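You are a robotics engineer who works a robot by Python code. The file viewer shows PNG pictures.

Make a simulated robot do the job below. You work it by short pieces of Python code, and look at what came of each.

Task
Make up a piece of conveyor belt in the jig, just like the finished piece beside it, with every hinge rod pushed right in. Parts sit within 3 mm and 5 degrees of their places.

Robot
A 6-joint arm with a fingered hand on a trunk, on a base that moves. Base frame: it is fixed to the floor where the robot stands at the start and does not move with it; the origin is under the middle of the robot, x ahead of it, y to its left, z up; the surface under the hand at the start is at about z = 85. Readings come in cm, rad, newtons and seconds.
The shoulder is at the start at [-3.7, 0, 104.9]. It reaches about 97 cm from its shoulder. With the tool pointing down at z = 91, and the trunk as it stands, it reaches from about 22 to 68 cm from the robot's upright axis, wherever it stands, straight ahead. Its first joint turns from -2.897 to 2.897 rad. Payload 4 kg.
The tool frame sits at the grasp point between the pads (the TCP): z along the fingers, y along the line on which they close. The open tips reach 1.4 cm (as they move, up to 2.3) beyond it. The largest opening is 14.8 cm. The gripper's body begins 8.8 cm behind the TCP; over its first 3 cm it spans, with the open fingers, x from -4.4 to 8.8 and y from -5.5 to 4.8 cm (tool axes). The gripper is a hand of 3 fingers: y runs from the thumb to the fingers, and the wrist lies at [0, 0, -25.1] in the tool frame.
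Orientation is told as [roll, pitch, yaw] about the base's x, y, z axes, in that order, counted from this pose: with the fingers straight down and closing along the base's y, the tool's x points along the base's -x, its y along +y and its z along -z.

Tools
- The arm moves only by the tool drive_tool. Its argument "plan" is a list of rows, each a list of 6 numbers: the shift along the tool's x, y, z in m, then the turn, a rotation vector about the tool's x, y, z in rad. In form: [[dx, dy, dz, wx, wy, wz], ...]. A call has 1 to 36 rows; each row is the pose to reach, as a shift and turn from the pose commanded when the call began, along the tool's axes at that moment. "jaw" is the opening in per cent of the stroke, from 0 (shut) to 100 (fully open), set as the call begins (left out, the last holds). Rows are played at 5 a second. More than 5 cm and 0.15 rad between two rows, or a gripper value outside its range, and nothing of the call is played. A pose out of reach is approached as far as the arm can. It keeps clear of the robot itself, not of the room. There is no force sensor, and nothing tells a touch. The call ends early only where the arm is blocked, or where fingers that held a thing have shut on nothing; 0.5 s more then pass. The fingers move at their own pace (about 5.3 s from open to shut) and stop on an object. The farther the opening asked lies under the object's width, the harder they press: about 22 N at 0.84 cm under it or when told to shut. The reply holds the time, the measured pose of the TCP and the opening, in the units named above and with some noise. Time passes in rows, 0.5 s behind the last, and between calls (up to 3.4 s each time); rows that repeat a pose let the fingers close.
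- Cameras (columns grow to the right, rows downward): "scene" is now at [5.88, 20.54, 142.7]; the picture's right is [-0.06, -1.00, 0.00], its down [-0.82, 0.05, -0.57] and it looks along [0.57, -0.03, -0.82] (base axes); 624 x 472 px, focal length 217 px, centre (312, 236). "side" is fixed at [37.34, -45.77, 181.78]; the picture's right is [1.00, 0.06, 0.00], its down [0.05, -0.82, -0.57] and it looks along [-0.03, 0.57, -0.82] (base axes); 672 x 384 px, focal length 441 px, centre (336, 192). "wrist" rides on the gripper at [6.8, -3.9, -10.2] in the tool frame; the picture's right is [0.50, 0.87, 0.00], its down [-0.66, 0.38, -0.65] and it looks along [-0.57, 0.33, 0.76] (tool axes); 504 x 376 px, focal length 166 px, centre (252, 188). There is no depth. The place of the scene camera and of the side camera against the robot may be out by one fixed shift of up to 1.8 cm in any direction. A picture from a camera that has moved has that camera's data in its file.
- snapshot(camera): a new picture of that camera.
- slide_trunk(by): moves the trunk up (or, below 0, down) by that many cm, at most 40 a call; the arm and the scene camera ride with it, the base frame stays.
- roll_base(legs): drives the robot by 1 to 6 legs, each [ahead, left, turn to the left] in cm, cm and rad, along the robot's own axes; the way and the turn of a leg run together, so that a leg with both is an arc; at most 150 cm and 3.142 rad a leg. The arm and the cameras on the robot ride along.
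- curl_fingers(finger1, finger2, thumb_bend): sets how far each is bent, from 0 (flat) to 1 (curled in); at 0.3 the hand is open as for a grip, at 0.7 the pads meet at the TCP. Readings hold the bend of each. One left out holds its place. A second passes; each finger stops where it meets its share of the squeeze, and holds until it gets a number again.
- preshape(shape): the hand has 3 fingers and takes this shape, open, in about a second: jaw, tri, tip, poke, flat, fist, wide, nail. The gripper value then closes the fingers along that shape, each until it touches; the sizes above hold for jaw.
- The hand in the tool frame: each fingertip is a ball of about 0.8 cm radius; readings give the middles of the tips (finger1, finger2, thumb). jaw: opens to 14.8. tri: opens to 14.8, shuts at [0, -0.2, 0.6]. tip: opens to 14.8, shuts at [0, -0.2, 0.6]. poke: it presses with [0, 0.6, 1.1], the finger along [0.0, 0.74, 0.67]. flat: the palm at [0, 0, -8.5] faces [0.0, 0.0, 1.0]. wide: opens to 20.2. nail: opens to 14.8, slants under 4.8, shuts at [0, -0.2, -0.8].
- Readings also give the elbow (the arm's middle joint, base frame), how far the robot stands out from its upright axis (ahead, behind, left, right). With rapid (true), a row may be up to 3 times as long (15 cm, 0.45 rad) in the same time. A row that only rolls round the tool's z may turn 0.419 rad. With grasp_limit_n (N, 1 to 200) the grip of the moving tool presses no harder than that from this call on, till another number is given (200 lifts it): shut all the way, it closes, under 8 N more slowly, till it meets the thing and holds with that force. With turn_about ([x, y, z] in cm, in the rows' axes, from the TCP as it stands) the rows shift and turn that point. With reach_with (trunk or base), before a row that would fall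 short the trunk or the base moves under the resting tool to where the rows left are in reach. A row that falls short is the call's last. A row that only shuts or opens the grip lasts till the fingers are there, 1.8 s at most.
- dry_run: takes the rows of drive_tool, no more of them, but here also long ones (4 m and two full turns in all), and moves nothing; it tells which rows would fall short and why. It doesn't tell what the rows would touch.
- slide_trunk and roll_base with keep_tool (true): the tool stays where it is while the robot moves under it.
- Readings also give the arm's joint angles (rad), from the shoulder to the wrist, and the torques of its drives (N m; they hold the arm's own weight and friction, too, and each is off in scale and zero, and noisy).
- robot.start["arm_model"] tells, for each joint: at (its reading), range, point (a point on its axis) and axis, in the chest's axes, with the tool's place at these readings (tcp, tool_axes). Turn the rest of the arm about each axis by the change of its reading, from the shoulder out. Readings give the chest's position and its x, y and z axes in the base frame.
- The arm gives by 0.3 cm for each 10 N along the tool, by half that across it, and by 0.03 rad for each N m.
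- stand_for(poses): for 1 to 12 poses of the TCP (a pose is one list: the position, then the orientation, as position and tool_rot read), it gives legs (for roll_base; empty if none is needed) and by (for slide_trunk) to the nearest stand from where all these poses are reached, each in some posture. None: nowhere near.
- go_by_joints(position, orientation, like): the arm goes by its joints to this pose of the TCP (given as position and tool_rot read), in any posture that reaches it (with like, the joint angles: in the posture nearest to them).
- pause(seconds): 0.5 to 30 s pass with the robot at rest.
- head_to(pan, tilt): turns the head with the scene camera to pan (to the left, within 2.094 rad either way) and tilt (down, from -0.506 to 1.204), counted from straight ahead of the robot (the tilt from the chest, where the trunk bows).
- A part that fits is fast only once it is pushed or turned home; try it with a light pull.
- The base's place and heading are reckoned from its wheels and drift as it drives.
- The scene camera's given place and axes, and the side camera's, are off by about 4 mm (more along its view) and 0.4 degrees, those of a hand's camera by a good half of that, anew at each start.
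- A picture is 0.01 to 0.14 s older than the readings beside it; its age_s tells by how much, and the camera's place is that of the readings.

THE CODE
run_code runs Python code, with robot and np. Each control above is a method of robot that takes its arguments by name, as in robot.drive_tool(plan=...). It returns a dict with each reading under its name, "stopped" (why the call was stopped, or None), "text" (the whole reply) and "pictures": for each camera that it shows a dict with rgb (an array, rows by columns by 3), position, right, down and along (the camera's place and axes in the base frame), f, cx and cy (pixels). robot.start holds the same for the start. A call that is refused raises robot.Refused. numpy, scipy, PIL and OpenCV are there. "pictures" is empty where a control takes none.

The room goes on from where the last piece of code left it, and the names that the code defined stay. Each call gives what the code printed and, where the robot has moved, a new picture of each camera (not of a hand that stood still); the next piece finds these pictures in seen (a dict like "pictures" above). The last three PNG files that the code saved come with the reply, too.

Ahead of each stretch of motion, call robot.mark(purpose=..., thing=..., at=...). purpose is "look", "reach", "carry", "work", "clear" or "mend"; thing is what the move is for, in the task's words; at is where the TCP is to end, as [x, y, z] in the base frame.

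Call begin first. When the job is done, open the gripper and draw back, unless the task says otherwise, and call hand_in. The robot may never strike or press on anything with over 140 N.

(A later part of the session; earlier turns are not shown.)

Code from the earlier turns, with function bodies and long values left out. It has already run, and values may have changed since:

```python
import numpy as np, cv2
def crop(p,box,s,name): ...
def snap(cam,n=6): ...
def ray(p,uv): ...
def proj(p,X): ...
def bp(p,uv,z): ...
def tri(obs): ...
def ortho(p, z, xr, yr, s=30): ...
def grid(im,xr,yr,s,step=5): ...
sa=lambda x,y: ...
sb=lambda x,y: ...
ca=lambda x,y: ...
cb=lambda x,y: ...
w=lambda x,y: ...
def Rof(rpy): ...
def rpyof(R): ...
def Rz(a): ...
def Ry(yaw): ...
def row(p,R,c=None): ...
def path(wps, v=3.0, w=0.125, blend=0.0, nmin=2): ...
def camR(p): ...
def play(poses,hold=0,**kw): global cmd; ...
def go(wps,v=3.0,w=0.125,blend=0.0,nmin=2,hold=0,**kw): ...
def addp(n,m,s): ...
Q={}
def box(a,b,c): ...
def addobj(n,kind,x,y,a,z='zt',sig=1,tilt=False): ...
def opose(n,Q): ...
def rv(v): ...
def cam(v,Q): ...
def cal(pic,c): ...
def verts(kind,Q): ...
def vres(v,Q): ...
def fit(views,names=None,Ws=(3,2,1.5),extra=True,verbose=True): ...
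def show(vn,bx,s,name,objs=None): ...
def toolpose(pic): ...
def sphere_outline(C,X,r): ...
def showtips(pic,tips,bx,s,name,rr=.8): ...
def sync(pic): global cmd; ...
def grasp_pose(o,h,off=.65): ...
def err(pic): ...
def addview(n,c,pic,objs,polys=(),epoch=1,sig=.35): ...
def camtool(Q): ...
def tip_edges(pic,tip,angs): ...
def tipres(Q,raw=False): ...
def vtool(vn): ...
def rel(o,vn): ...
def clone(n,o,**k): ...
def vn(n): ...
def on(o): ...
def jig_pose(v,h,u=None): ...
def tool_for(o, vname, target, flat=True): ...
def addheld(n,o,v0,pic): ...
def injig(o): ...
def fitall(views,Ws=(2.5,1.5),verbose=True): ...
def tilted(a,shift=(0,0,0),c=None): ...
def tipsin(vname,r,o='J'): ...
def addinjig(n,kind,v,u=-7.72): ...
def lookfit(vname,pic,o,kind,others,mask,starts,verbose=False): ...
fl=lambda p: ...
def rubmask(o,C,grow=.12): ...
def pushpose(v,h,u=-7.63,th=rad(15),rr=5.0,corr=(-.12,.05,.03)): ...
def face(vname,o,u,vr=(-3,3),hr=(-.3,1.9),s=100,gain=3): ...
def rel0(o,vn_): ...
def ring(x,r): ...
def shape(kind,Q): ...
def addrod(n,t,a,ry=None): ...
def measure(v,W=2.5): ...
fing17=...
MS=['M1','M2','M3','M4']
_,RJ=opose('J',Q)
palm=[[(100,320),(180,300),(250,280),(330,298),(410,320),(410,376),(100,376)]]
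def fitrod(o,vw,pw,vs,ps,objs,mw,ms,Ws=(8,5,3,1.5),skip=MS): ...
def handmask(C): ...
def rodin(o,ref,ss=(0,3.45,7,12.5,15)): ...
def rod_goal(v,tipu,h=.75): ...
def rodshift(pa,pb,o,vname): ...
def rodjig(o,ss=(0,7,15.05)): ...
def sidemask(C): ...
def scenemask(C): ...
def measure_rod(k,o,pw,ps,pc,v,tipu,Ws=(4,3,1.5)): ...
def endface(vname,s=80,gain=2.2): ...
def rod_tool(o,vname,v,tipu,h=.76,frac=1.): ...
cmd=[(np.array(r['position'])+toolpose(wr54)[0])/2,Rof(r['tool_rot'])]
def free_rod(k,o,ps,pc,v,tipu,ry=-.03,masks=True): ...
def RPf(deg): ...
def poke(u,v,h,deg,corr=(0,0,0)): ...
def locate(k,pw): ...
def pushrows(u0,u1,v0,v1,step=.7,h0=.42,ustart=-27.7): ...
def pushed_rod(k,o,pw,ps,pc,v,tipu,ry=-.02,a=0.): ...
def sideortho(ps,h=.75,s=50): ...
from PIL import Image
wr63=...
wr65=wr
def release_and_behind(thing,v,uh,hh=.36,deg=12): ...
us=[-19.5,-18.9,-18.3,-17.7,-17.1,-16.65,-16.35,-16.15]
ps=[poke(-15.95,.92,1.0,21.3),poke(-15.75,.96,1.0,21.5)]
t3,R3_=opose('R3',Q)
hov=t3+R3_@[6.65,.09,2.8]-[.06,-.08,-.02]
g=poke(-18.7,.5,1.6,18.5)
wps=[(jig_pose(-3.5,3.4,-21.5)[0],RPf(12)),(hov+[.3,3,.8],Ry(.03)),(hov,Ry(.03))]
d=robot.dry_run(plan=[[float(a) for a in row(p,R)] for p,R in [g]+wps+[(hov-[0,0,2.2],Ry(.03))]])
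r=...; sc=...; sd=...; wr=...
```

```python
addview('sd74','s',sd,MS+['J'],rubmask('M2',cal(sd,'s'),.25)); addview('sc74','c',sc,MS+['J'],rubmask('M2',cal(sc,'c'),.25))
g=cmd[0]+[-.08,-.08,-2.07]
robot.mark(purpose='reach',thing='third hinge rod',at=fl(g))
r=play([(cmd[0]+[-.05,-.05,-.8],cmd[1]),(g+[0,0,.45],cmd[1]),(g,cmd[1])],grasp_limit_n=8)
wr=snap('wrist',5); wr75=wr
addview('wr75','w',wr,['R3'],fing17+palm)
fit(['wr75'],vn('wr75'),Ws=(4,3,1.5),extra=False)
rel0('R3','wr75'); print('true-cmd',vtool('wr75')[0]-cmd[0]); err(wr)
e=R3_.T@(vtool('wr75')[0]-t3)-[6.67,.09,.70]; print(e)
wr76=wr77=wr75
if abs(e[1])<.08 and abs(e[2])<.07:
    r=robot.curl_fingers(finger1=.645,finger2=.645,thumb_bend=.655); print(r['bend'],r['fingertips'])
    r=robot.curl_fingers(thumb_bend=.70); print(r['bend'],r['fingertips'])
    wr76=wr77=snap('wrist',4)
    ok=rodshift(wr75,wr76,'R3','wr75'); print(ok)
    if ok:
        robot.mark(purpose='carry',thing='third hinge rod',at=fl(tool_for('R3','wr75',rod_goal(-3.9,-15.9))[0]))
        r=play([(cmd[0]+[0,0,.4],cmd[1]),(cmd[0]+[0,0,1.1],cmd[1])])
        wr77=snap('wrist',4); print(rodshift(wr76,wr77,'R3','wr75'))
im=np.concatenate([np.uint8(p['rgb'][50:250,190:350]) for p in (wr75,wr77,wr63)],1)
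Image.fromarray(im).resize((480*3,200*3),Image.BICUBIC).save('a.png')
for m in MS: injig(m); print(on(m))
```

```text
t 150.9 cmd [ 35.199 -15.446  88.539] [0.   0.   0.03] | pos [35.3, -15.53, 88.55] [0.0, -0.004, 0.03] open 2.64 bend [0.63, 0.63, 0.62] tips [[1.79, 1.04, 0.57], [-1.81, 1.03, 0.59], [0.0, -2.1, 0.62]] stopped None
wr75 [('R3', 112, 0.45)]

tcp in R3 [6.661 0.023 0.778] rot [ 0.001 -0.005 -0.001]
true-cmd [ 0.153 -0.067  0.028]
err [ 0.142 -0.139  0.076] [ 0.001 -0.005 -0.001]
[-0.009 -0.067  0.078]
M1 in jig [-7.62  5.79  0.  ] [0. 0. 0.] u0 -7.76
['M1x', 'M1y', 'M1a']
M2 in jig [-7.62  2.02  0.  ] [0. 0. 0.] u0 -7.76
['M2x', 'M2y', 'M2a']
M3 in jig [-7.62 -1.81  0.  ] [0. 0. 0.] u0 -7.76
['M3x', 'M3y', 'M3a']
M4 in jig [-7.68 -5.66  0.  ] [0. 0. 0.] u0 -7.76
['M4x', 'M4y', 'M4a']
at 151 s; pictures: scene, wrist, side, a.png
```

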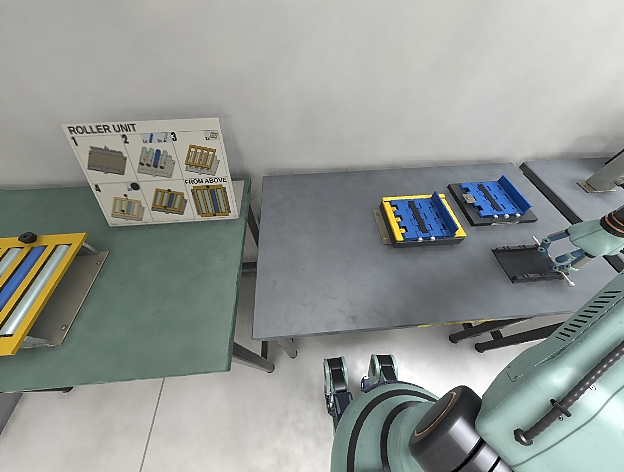

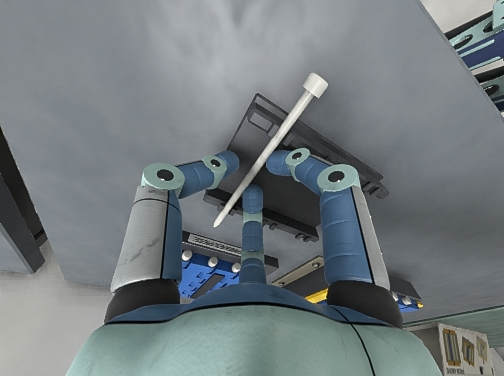

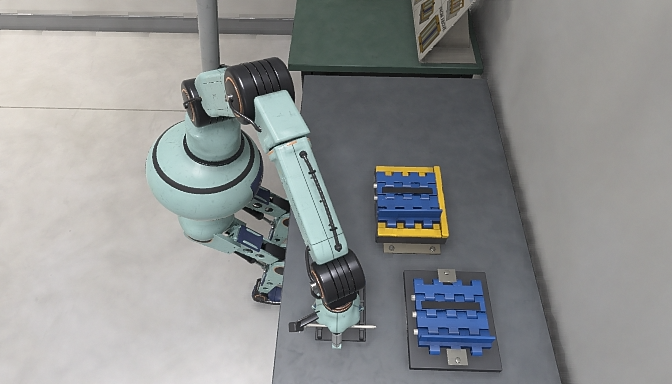

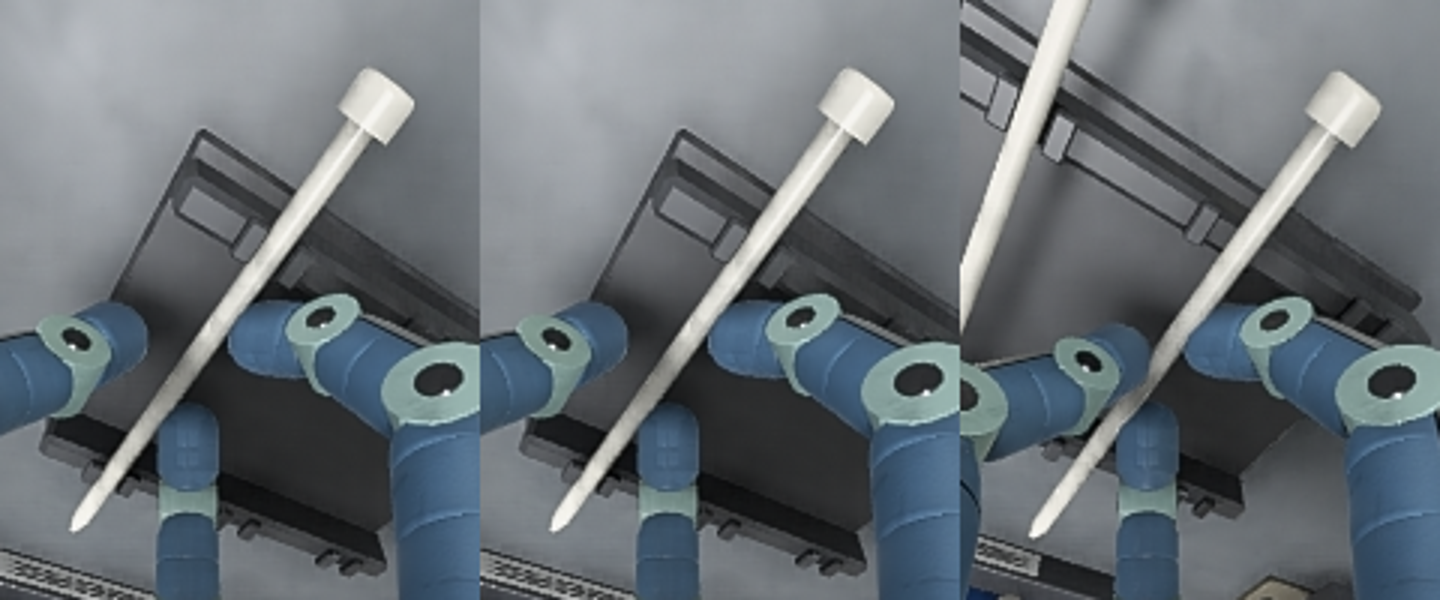

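```python
g=cmd[0]+[0,.04,-.1]
robot.mark(purpose='reach',thing='third hinge rod',at=fl(g))
r=play([(g,cmd[1])])
r=robot.curl_fingers(finger1=.645,finger2=.645,thumb_bend=.655); print(r['bend'],r['fingertips'])
r=robot.curl_fingers(thumb_bend=.70); print(r['bend'],r['fingertips'])
wr76=wr77=snap('wrist',4)
ok=rodshift(wr75,wr76,'R3','wr75'); print(ok)
if ok:
    robot.mark(purpose='carry',thing='third hinge rod',at=fl(tool_for('R3','wr75',rod_goal(-3.9,-15.9))[0]))
    r=play([(cmd[0]+[0,0,.4],cmd[1]),(cmd[0]+[0,0,1.1],cmd[1])])
    wr77=snap('wrist',4); print(rodshift(wr76,wr77,'R3','wr75'))
im=np.concatenate([np.uint8(p['rgb'][50:250,190:350]) for p in (wr76,wr77,wr63)],1)
Image.fromarray(im).resize((480*3,200*3),Image.BICUBIC).save('a.png')
Qb=dict(Q)
fit(['sd74','sc74','wr73'],vn('sc74')+vn('wr73')+on('M4'),Ws=(3,2,1.5),extra=False)
for m in MS: injig(m)
show('sd74',(365,160,455,245),12,'b.png'); show('wr73',(90,100,330,260),5,'c.png')
```

```text
t 151.3 cmd [ 35.199 -15.406  88.439] [0.   0.   0.03] | pos [35.34, -15.43, 88.37] [0.0, -0.003, 0.029] open 2.64 bend [0.63, 0.63, 0.62] tips [[1.79, 1.04, 0.57], [-1.81, 1.03, 0.59], [0.0, -2.1, 0.62]] stopped None
[0.64, 0.63, 0.65] [[1.71, 0.91, 0.58], [-1.72, 0.93, 0.59], [0.03, -1.69, 0.63]]
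[0.64, 0.64, 0.7] [[1.71, 1.12, 0.59], [-1.76, 1.11, 0.54], [0.02, -0.78, 0.67]]
[[242, 218], [238, 216], [230, 209], [212, 186], [236, 211], [245, 231]]
True
t 154.2 cmd [ 35.199 -15.406  89.539] [0.   0.   0.03] | pos [35.08, -15.53, 89.52] [0.0, -0.003, 0.029] open 0.92 bend [0.64, 0.64, 0.69] tips [[1.69, 0.85, 0.39], [-1.57, 0.89, 0.46], [0.1, -0.9, 0.54]] stopped None
[[218, 243], [216, 237], [209, 221], [186, 209], [211, 216], [231, 239]]
True
sd74 [('M1', 28, 0.29), ('M2', 7, 0.13), ('M3', 7, 0.22), ('M4', 33, 0.39), ('J', 99, 0.15)]
sc74 [('M1', 16, 0.52), ('M2', 3, 0.43), ('M3', 5, 0.49), ('M4', 32, 0.35), ('J', 72, 0.16)]
wr73 [('M1', 21, 0.46), ('M2', 2, 0.23), ('M4', 37, 0.18), ('J', 75, 0.33)]
M4x=51.221(0.017)  M4y=11.416(0.014)  M4a=0.051(0.002)
M1 in jig [-7.62  5.79  0.  ] [0. 0. 0.] u0 -7.76
M2 in jig [-7.62  2.02  0.  ] [0. 0. 0.] u0 -7.76
M3 in jig [-7.62 -1.81  0.  ] [0. 0. 0.] u0 -7.76
M4 in jig [-7.736 -5.638  0.   ] [0.   0.   0.02] u0 -7.76
at 154 s; pictures: scene, wrist, side, a.png, b.png, c.png
```

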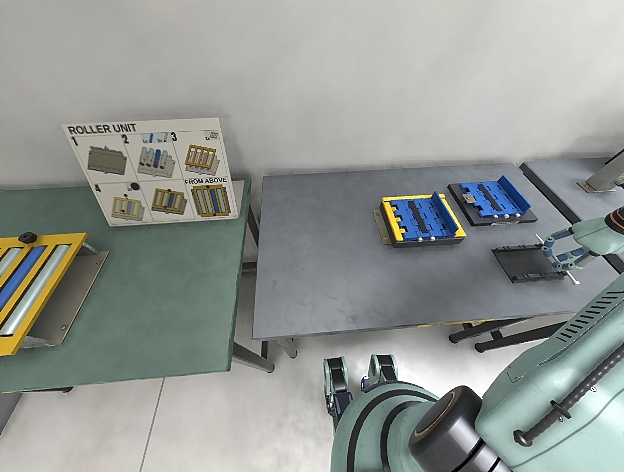

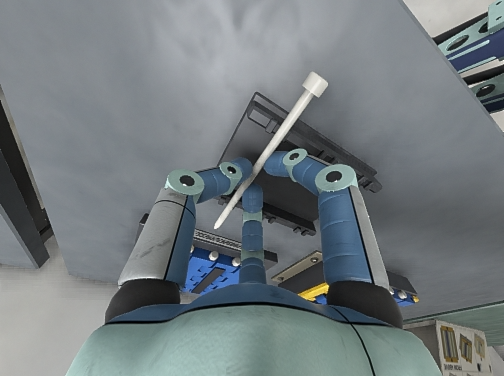

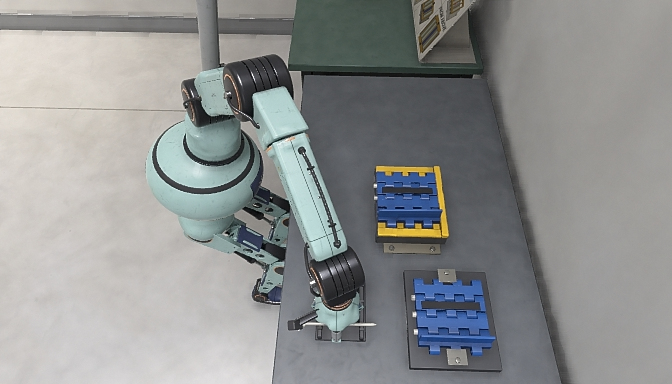

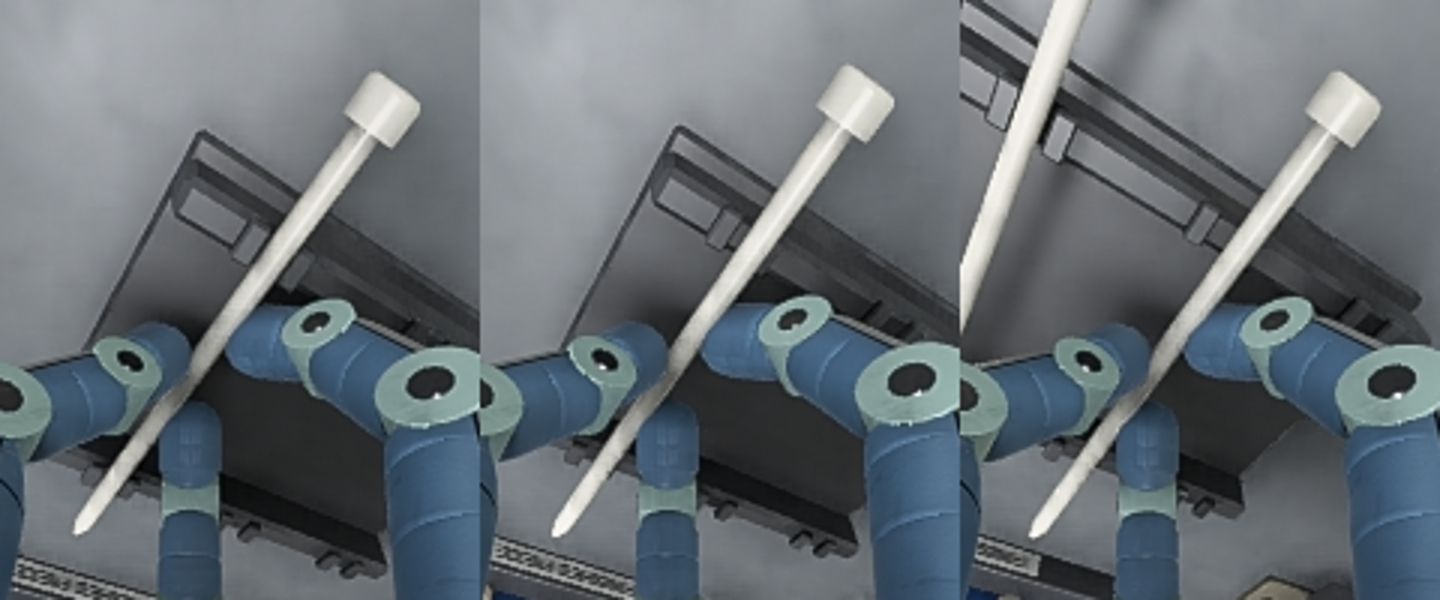

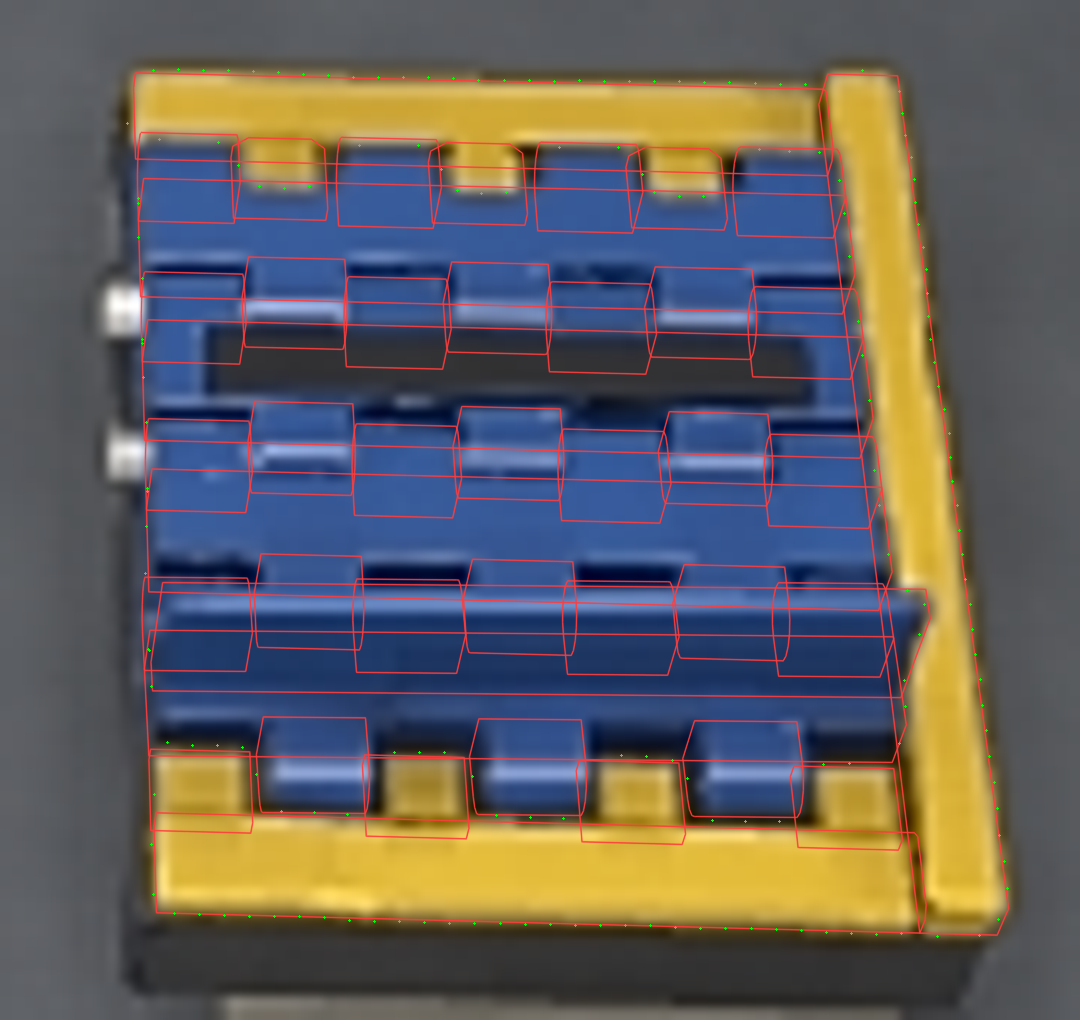

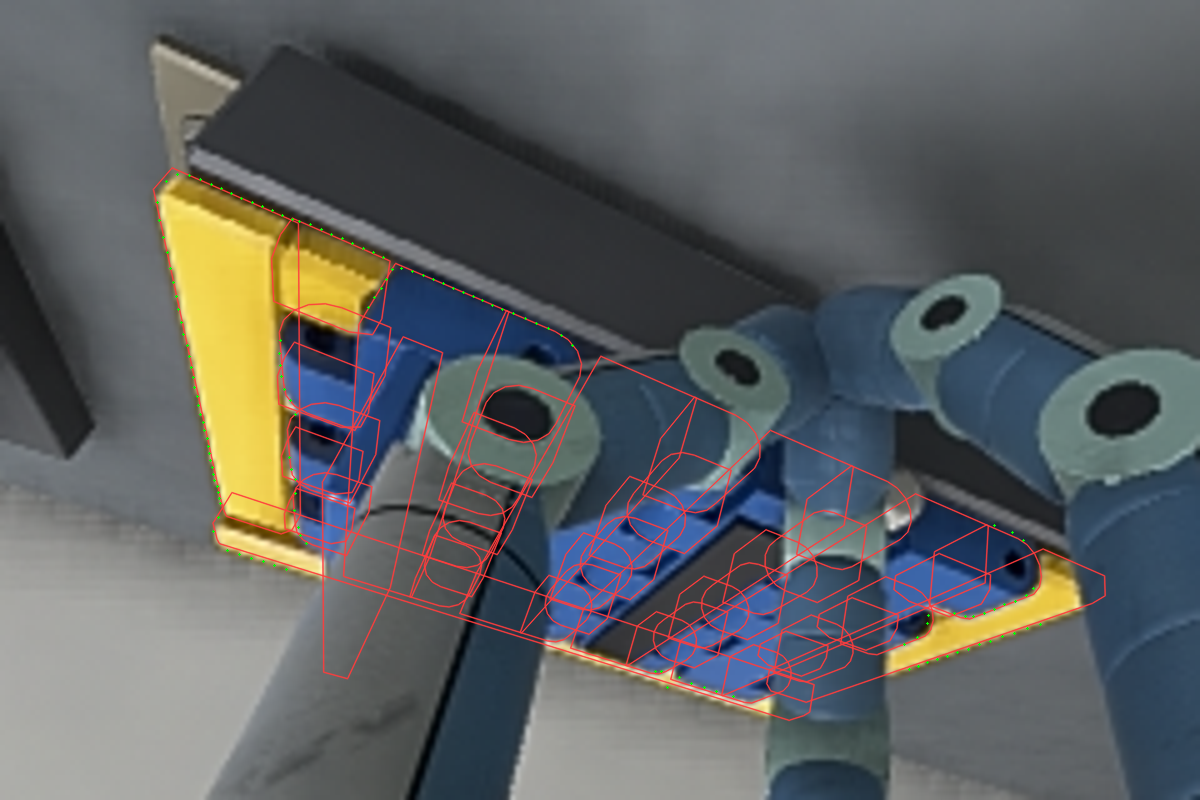

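```python
g=(np.array([34.61,12.68,90.28]),Ry(.031))
robot.mark(purpose='carry',thing='third hinge rod',at=fl(g[0]))
r=go([(cmd[0]+[-.7,3,1.2],cmd[1]),(g[0]+[-.5,-2,.3],g[1]),g],v=2.5,blend=.6)
wr=snap('wrist',5); sd=snap('side',5); sc=snap('scene',5); wr78=wr
tip,dr=measure_rod(78,'H3',wr,sd,sc,-3.88,-15.9)
print('true-cmd',vtool('wr78')[0]-cmd[0]); err(wr)
show('sd78',(300,170,400,240),7,'c1.png',['H3']); show('sc78',(420,220,520,290),7,'c2.png',['H3'])
Image.fromarray(np.concatenate([np.array(Image.open(n)) for n in ('c1.png','c2.png')],1)).save('c.png')
show('wr78',(120,60,360,280),5,'a.png',['H3'])
Image.fromarray(endface('wr78')).save('b.png')
```

```text
t 157.4 cmd [34.61 12.68 90.28] [0.    0.    0.031] | pos [34.61, 12.57, 90.46] [-0.002, -0.001, 0.029] open 0.92 bend [0.64, 0.64, 0.69] tips [[1.69, 0.85, 0.39], [-1.57, 0.89, 0.46], [0.1, -0.9, 0.54]] stopped None
wr78 [('M1', 23, 0.62), ('M3', 12, 0.17), ('M4', 4, 0.26), ('J', 26, 0.36), ('H3', 99, 0.43)]
sd78 [('H3', 26, 0.31)]
sc78 [('M1', 16, 0.51), ('M2', 5, 0.5), ('M3', 5, 0.59), ('M4', 24, 0.22), ('J', 62, 0.17), ('H3', 23, 0.33)]
H3x=27.961(0.024)  H3y=12.244(0.024)  H3a=0.046(0.002)  H3z=89.843(0.041)  H3rx=0.0000(0.0000)  H3ry=-0.003(0.005)
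tcp in H3 [6.677 0.029 0.598] rot [-0.002 -0.001 -0.015]
H3 in jig [array([-30.96,  -4.09,   0.84]), array([-23.96,  -3.99,   0.86]), array([-15.91,  -3.87,   0.88])] dir [1.    0.014 0.003]
true-cmd [ 0.018 -0.103  0.178]
err [-0.023 -0.091  0.132] [-0.002 -0.003 -0.001]
at 157 s; pictures: scene, wrist, side, c.png, a.png, b.png
```

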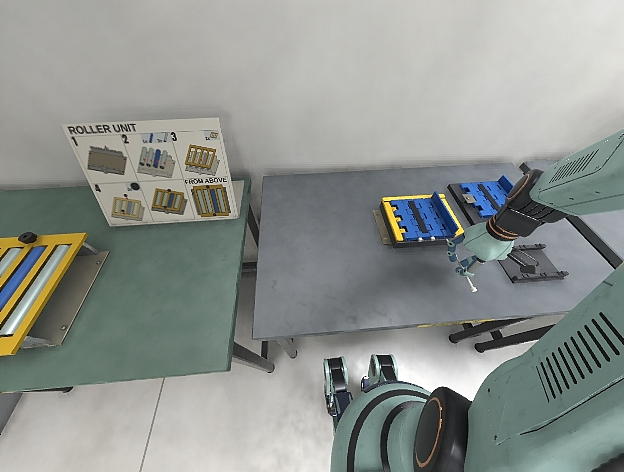

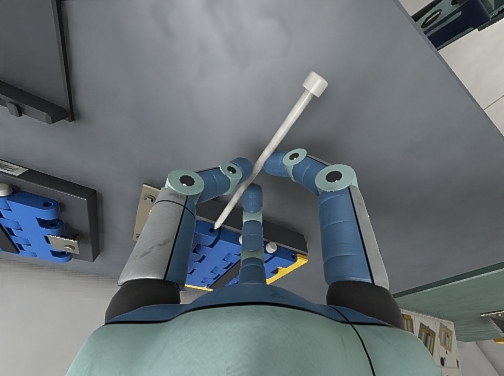

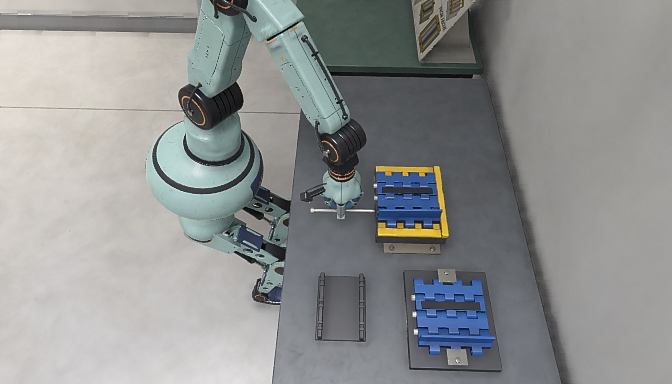

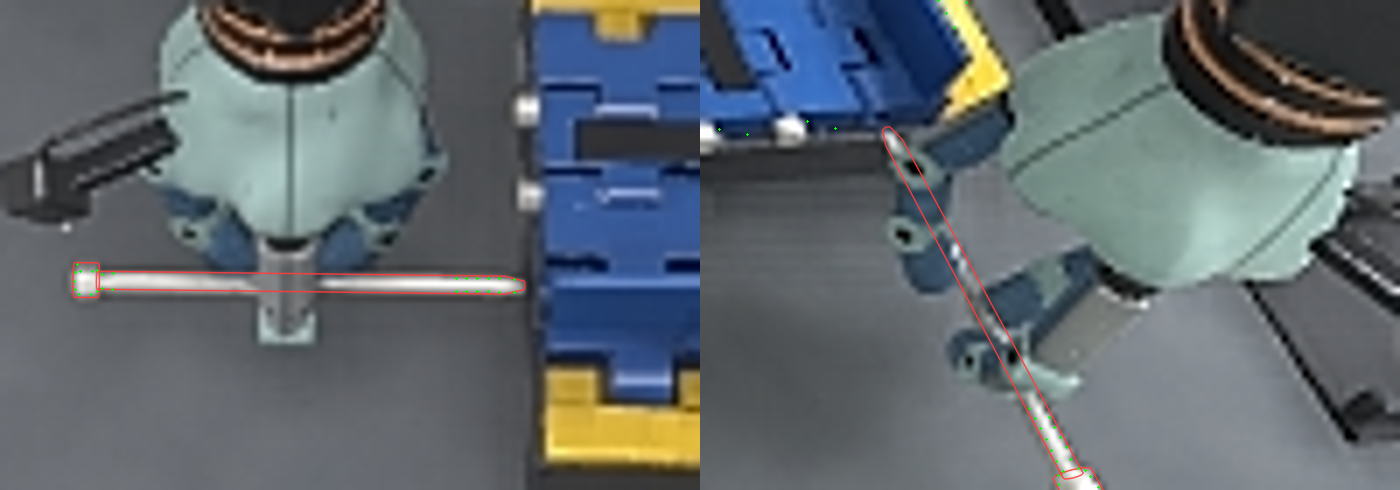

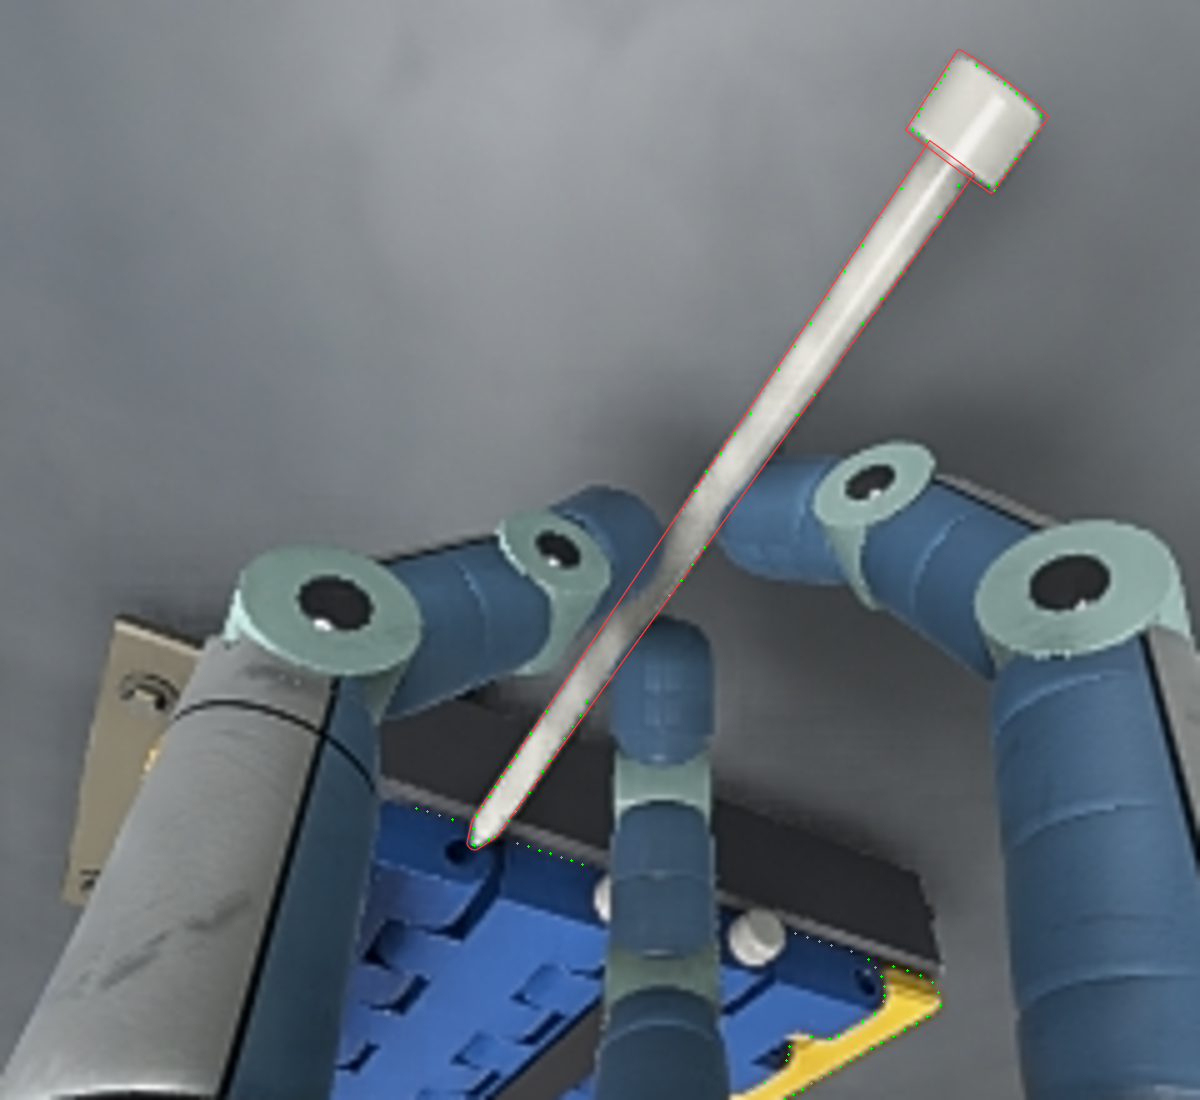

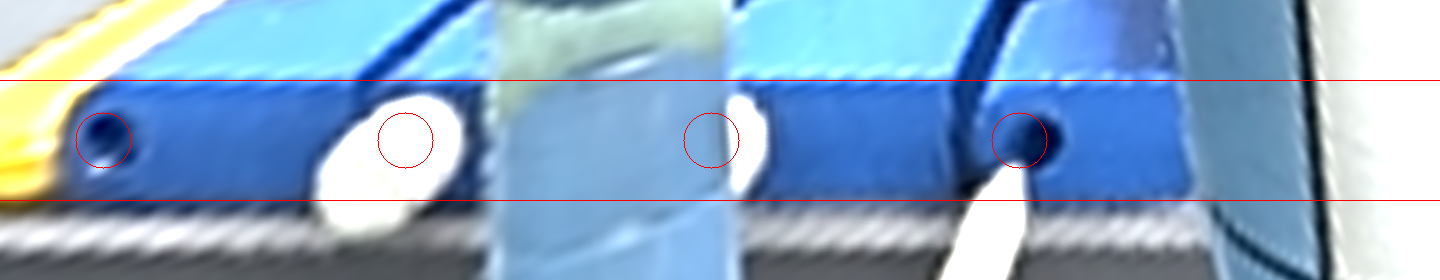

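```python
g=(cmd[0]+RJ@[.5,-.06,-.1],cmd[1])
robot.mark(purpose='carry',thing='third hinge rod',at=fl(g[0]))
r=go([g],v=.5)
wr=snap('wrist',5); sd=snap('side',5); sc=snap('scene',5); wr79=wr
tip,dr=measure_rod(79,'H3',wr,sd,sc,-3.92,-15.4)
print('true-cmd',vtool('wr79')[0]-cmd[0]); err(wr); print(r['joint torques'])
show('wr79',(170,190,290,270),10,'a.png',['H3'])
Image.fromarray(endface('wr79')).save('b.png')
```

```text
t 158.2 cmd [35.112 12.636 90.18 ] [0.    0.    0.031] | pos [35.03, 12.74, 90.23] [0.002, -0.001, 0.029] open 0.92 bend [0.64, 0.64, 0.69] tips [[1.69, 0.85, 0.39], [-1.57, 0.89, 0.46], [0.1, -0.9, 0.54]] stopped None
wr79 [('M1', 25, 0.47), ('M3', 12, 0.16), ('M4', 4, 0.41), ('J', 27, 0.31), ('H3', 96, 0.45)]
sd79 [('H3', 25, 0.53)]
sc79 [('M1', 16, 0.54), ('M2', 5, 0.47), ('M3', 5, 0.63), ('M4', 23, 0.2), ('J', 62, 0.15), ('H3', 23, 0.54)]
H3x=28.465(0.027)  H3y=12.242(0.025)  H3a=0.040(0.004)  H3z=89.638(0.044)  H3rx=-0.0000(0.0000)  H3ry=-0.010(0.008)
tcp in H3 [6.673 0.063 0.546] rot [-0.001  0.007 -0.009]
H3 in jig [array([-30.46,  -4.11,   0.64]), array([-23.46,  -4.04,   0.71]), array([-15.41,  -3.96,   0.78])] dir [1.    0.009 0.01 ]
true-cmd [ 0.013 -0.061  0.069]
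err [-0.003 -0.011  0.037] [-0.    -0.003  0.001]
[1.2, -13.07, 0.2, -5.54, 0.07, -0.13, 0.0]
at 158 s; pictures: scene, wrist, side, a.png, b.png
```

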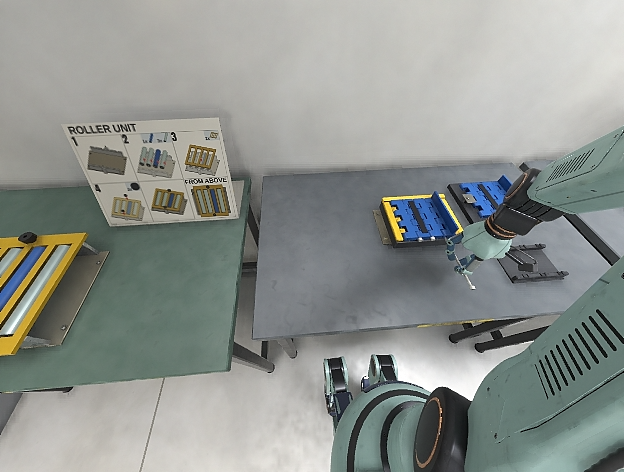

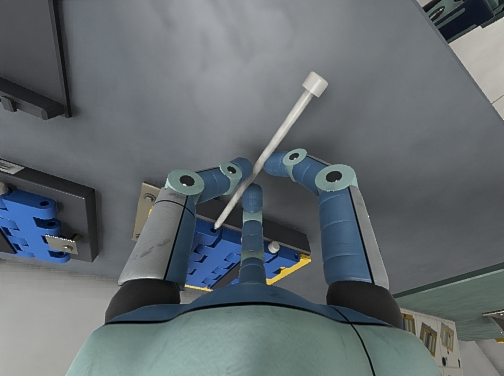

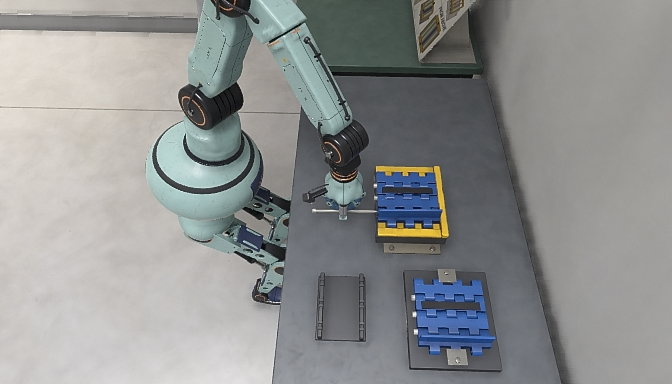

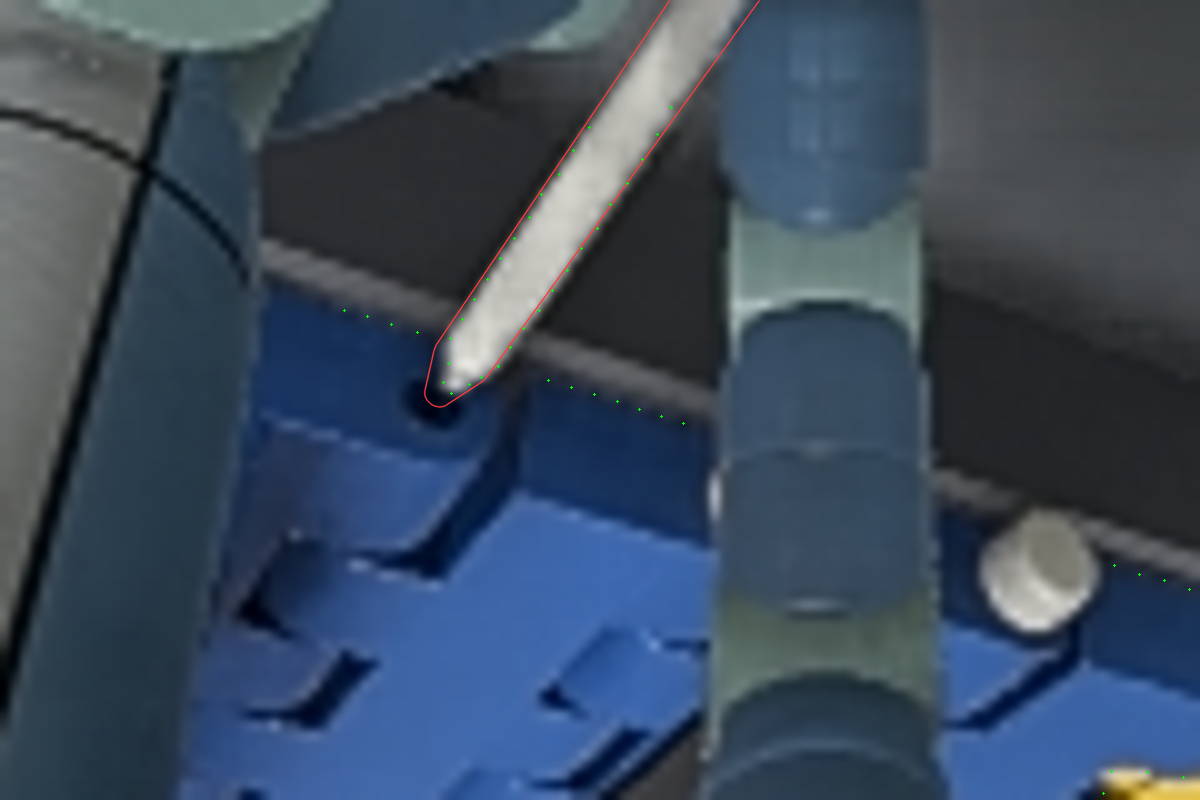

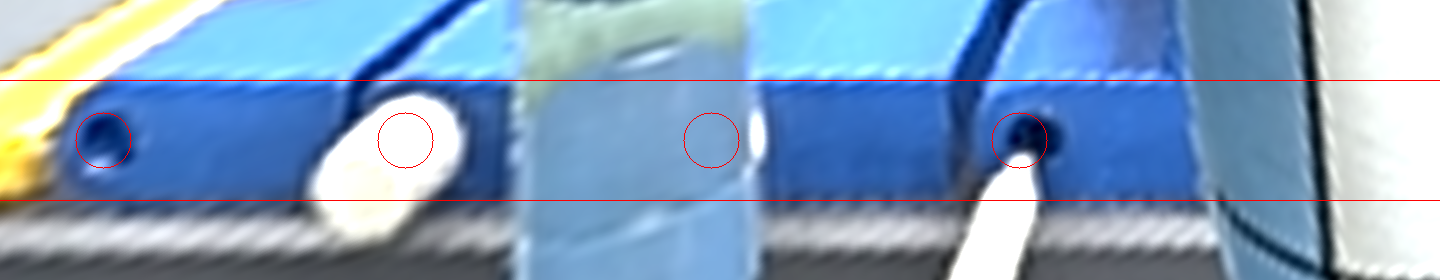

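```python
im=np.concatenate([np.uint8(255*np.clip(p['rgb'][210:245,200:232]/255,0,1)**.6) for p in (wr77,wr78,wr79,wr65)],1)
Image.fromarray(im).resize((128*12,35*12),Image.BICUBIC).save('a.png')
for n in ('wr64','wr65','wr66','wr78','wr79'):
    t,R=vtool(n); print(n,RJ.T@(t-opose('J',Q)[0]))
print(np.int32(wr79['rgb'][222:234,208:222,0])); print(np.int32(wr78['rgb'][222:234,208:222,0]))
```

```text
wr64 [-24.248   0.117   1.167]
wr65 [-23.753   0.067   1.429]
wr66 [-22.512   0.001   1.352]
wr78 [-24.285  -3.962   1.457]
wr79 [-23.789  -3.98    1.248]
[[ 32  47  42  47  53  55  58 106 177 200 215 206 202 188]
 [ 25  28  24  28  25  30  52 171 198 198 214 204 176 150]
 [ 22  21  22  20  20  21  91 194 209 205 216 189 155  99]
 [ 22  21  21  19  17  20  93 192 215 211 219 182 126  42]
 [ 22  21  19  20  19  20  85 197 230 226 194 154  49  24]
 [ 23  24  22  27  22  16  98 175 177 186 132  48  23  31]
 [ 24  26  18   0   1  21 115 192 140  54  29  23  31  32]
 [ 27  29  11   0   0   0  25  53  41  18  19  26  30  31]
 [ 27  31  15   0   0   0   7   0  15  24  21  27  29  19]
 [ 27  31  30  14   0   0   4   0  17  28  23  29  21  20]
 [ 27  30  33  49  23   8   0  15  28  25  24  29  18  17]
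 [ 25  26  28  33  35  36  36  33  29  22  25  26  14  13]]
[[ 46  57  78  87  84  84  77 123 197 220 227 225 223 223]
 [ 27  40  36  37  49  65  79 186 205 217 229 226 191 181]
 [ 25  28  26  27  33  29  99 210 219 223 229 227 181 115]
 [ 25  26  23  24  27  25 105 208 224 225 230 200 147  68]
 [ 25  24  22  23  24  26 112 212 239 239 205 169  54  36]
 [ 24  27  36  36  26  36 128 195 214 206 139  53  27  30]
 [ 28  29   8   0   0  30 141 229 154  65  28   3   4  22]
 [ 31   4   0   0   0   6  40  59  34  17  12  10  11  23]
 [ 34   0   0   2   1   5  12  23  25  28  18   9   9  26]
 [ 35  12   0   0   0  11  12  24  28  27  22   9   8  29]
 [ 33  44  15   2   9  15  23  29  25  25  24   8   7  29]
 [ 27  38  39  32  27  28  31  24  25  30  19  10   2  29]]
at 158 s; pictures: a.png
```

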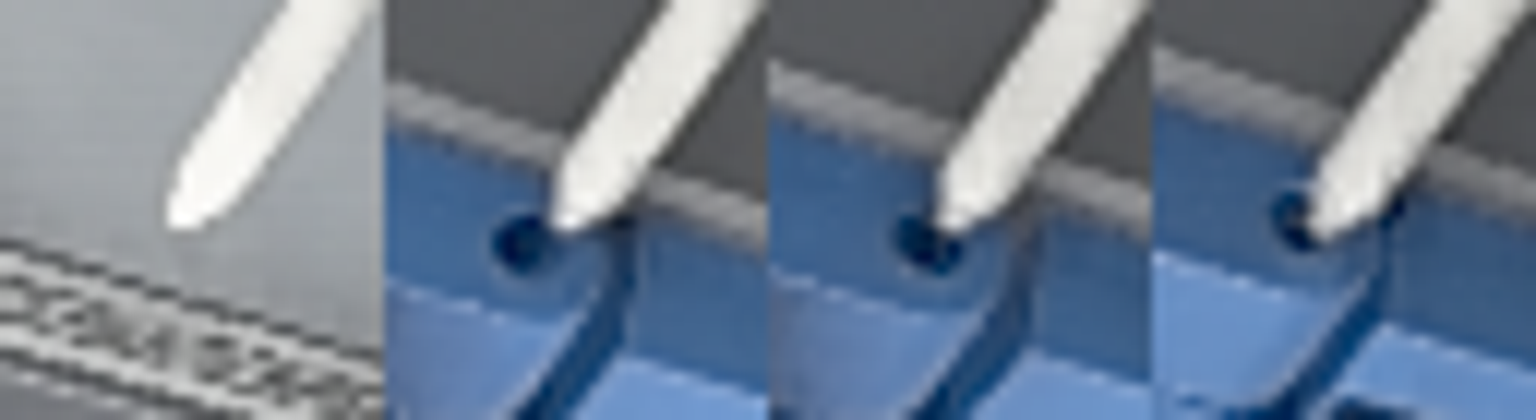

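```python
c0=cmd[0].copy()
robot.mark(purpose='work',thing='third hinge rod',at=fl(c0+RJ@[4.9,.1,.1]))
r=play([(c0+RJ@d,cmd[1]) for d in ([.08,-.04,.12],[.35,-.04,.12],[.8,-.02,.12],[1.5,0,.12])])
wr=snap('wrist',5); sd=snap('side',5); sc=snap('scene',5); wr80=wr
tip,dr=measure_rod(80,'H3',wr,sd,sc,-3.92,-13.9)
print('true-cmd',vtool('wr80')[0]-cmd[0]); err(wr); print(r['joint torques'])
show('wr80',(160,60,360,280),5,'a.png',['H3'])
Image.fromarray(endface('wr80')).save('b.png')
Image.fromarray(sideortho(sd)).save('c.png')
```

```text
t 159.3 cmd [36.611 12.682 90.3  ] [0.    0.    0.031] | pos [36.55, 12.67, 90.25] [0.0, -0.001, 0.029] open 0.92 bend [0.64, 0.65, 0.69] tips [[1.69, 0.85, 0.39], [-1.57, 0.89, 0.46], [0.1, -0.9, 0.54]] stopped None
wr80 [('M1', 28, 0.44), ('M2', 3, 0.19), ('M3', 10, 0.12), ('M4', 6, 0.57), ('J', 37, 0.47), ('H3', 88, 0.44)]
sd80 [('H3', 21, 0.22)]
sc80 [('M1', 16, 0.56), ('M2', 5, 0.55), ('M3', 5, 0.64), ('M4', 21, 0.23), ('J', 59, 0.16), ('H3', 22, 0.23)]
H3x=29.948(0.023)  H3y=12.333(0.024)  H3a=0.033(0.005)  H3z=89.648(0.041)  H3rx=-0.0000(0.0000)  H3ry=-0.021(0.013)
tcp in H3 [6.685 0.064 0.554] rot [-0.001  0.019 -0.003]
H3 in jig [array([-28.97,  -4.06,   0.65]), array([-21.97,  -4.05,   0.79]), array([-13.92,  -4.04,   0.96])] dir [1.    0.001 0.021]
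true-cmd [ 0.003 -0.068  0.043]
err [-0.04   0.019  0.159] [-0.001 -0.004 -0.   ]
[1.2, -14.25, 0.42, -4.93, 0.08, -0.08, 0.0]
at 159 s; pictures: scene, wrist, side, a.png, b.png, c.png
```

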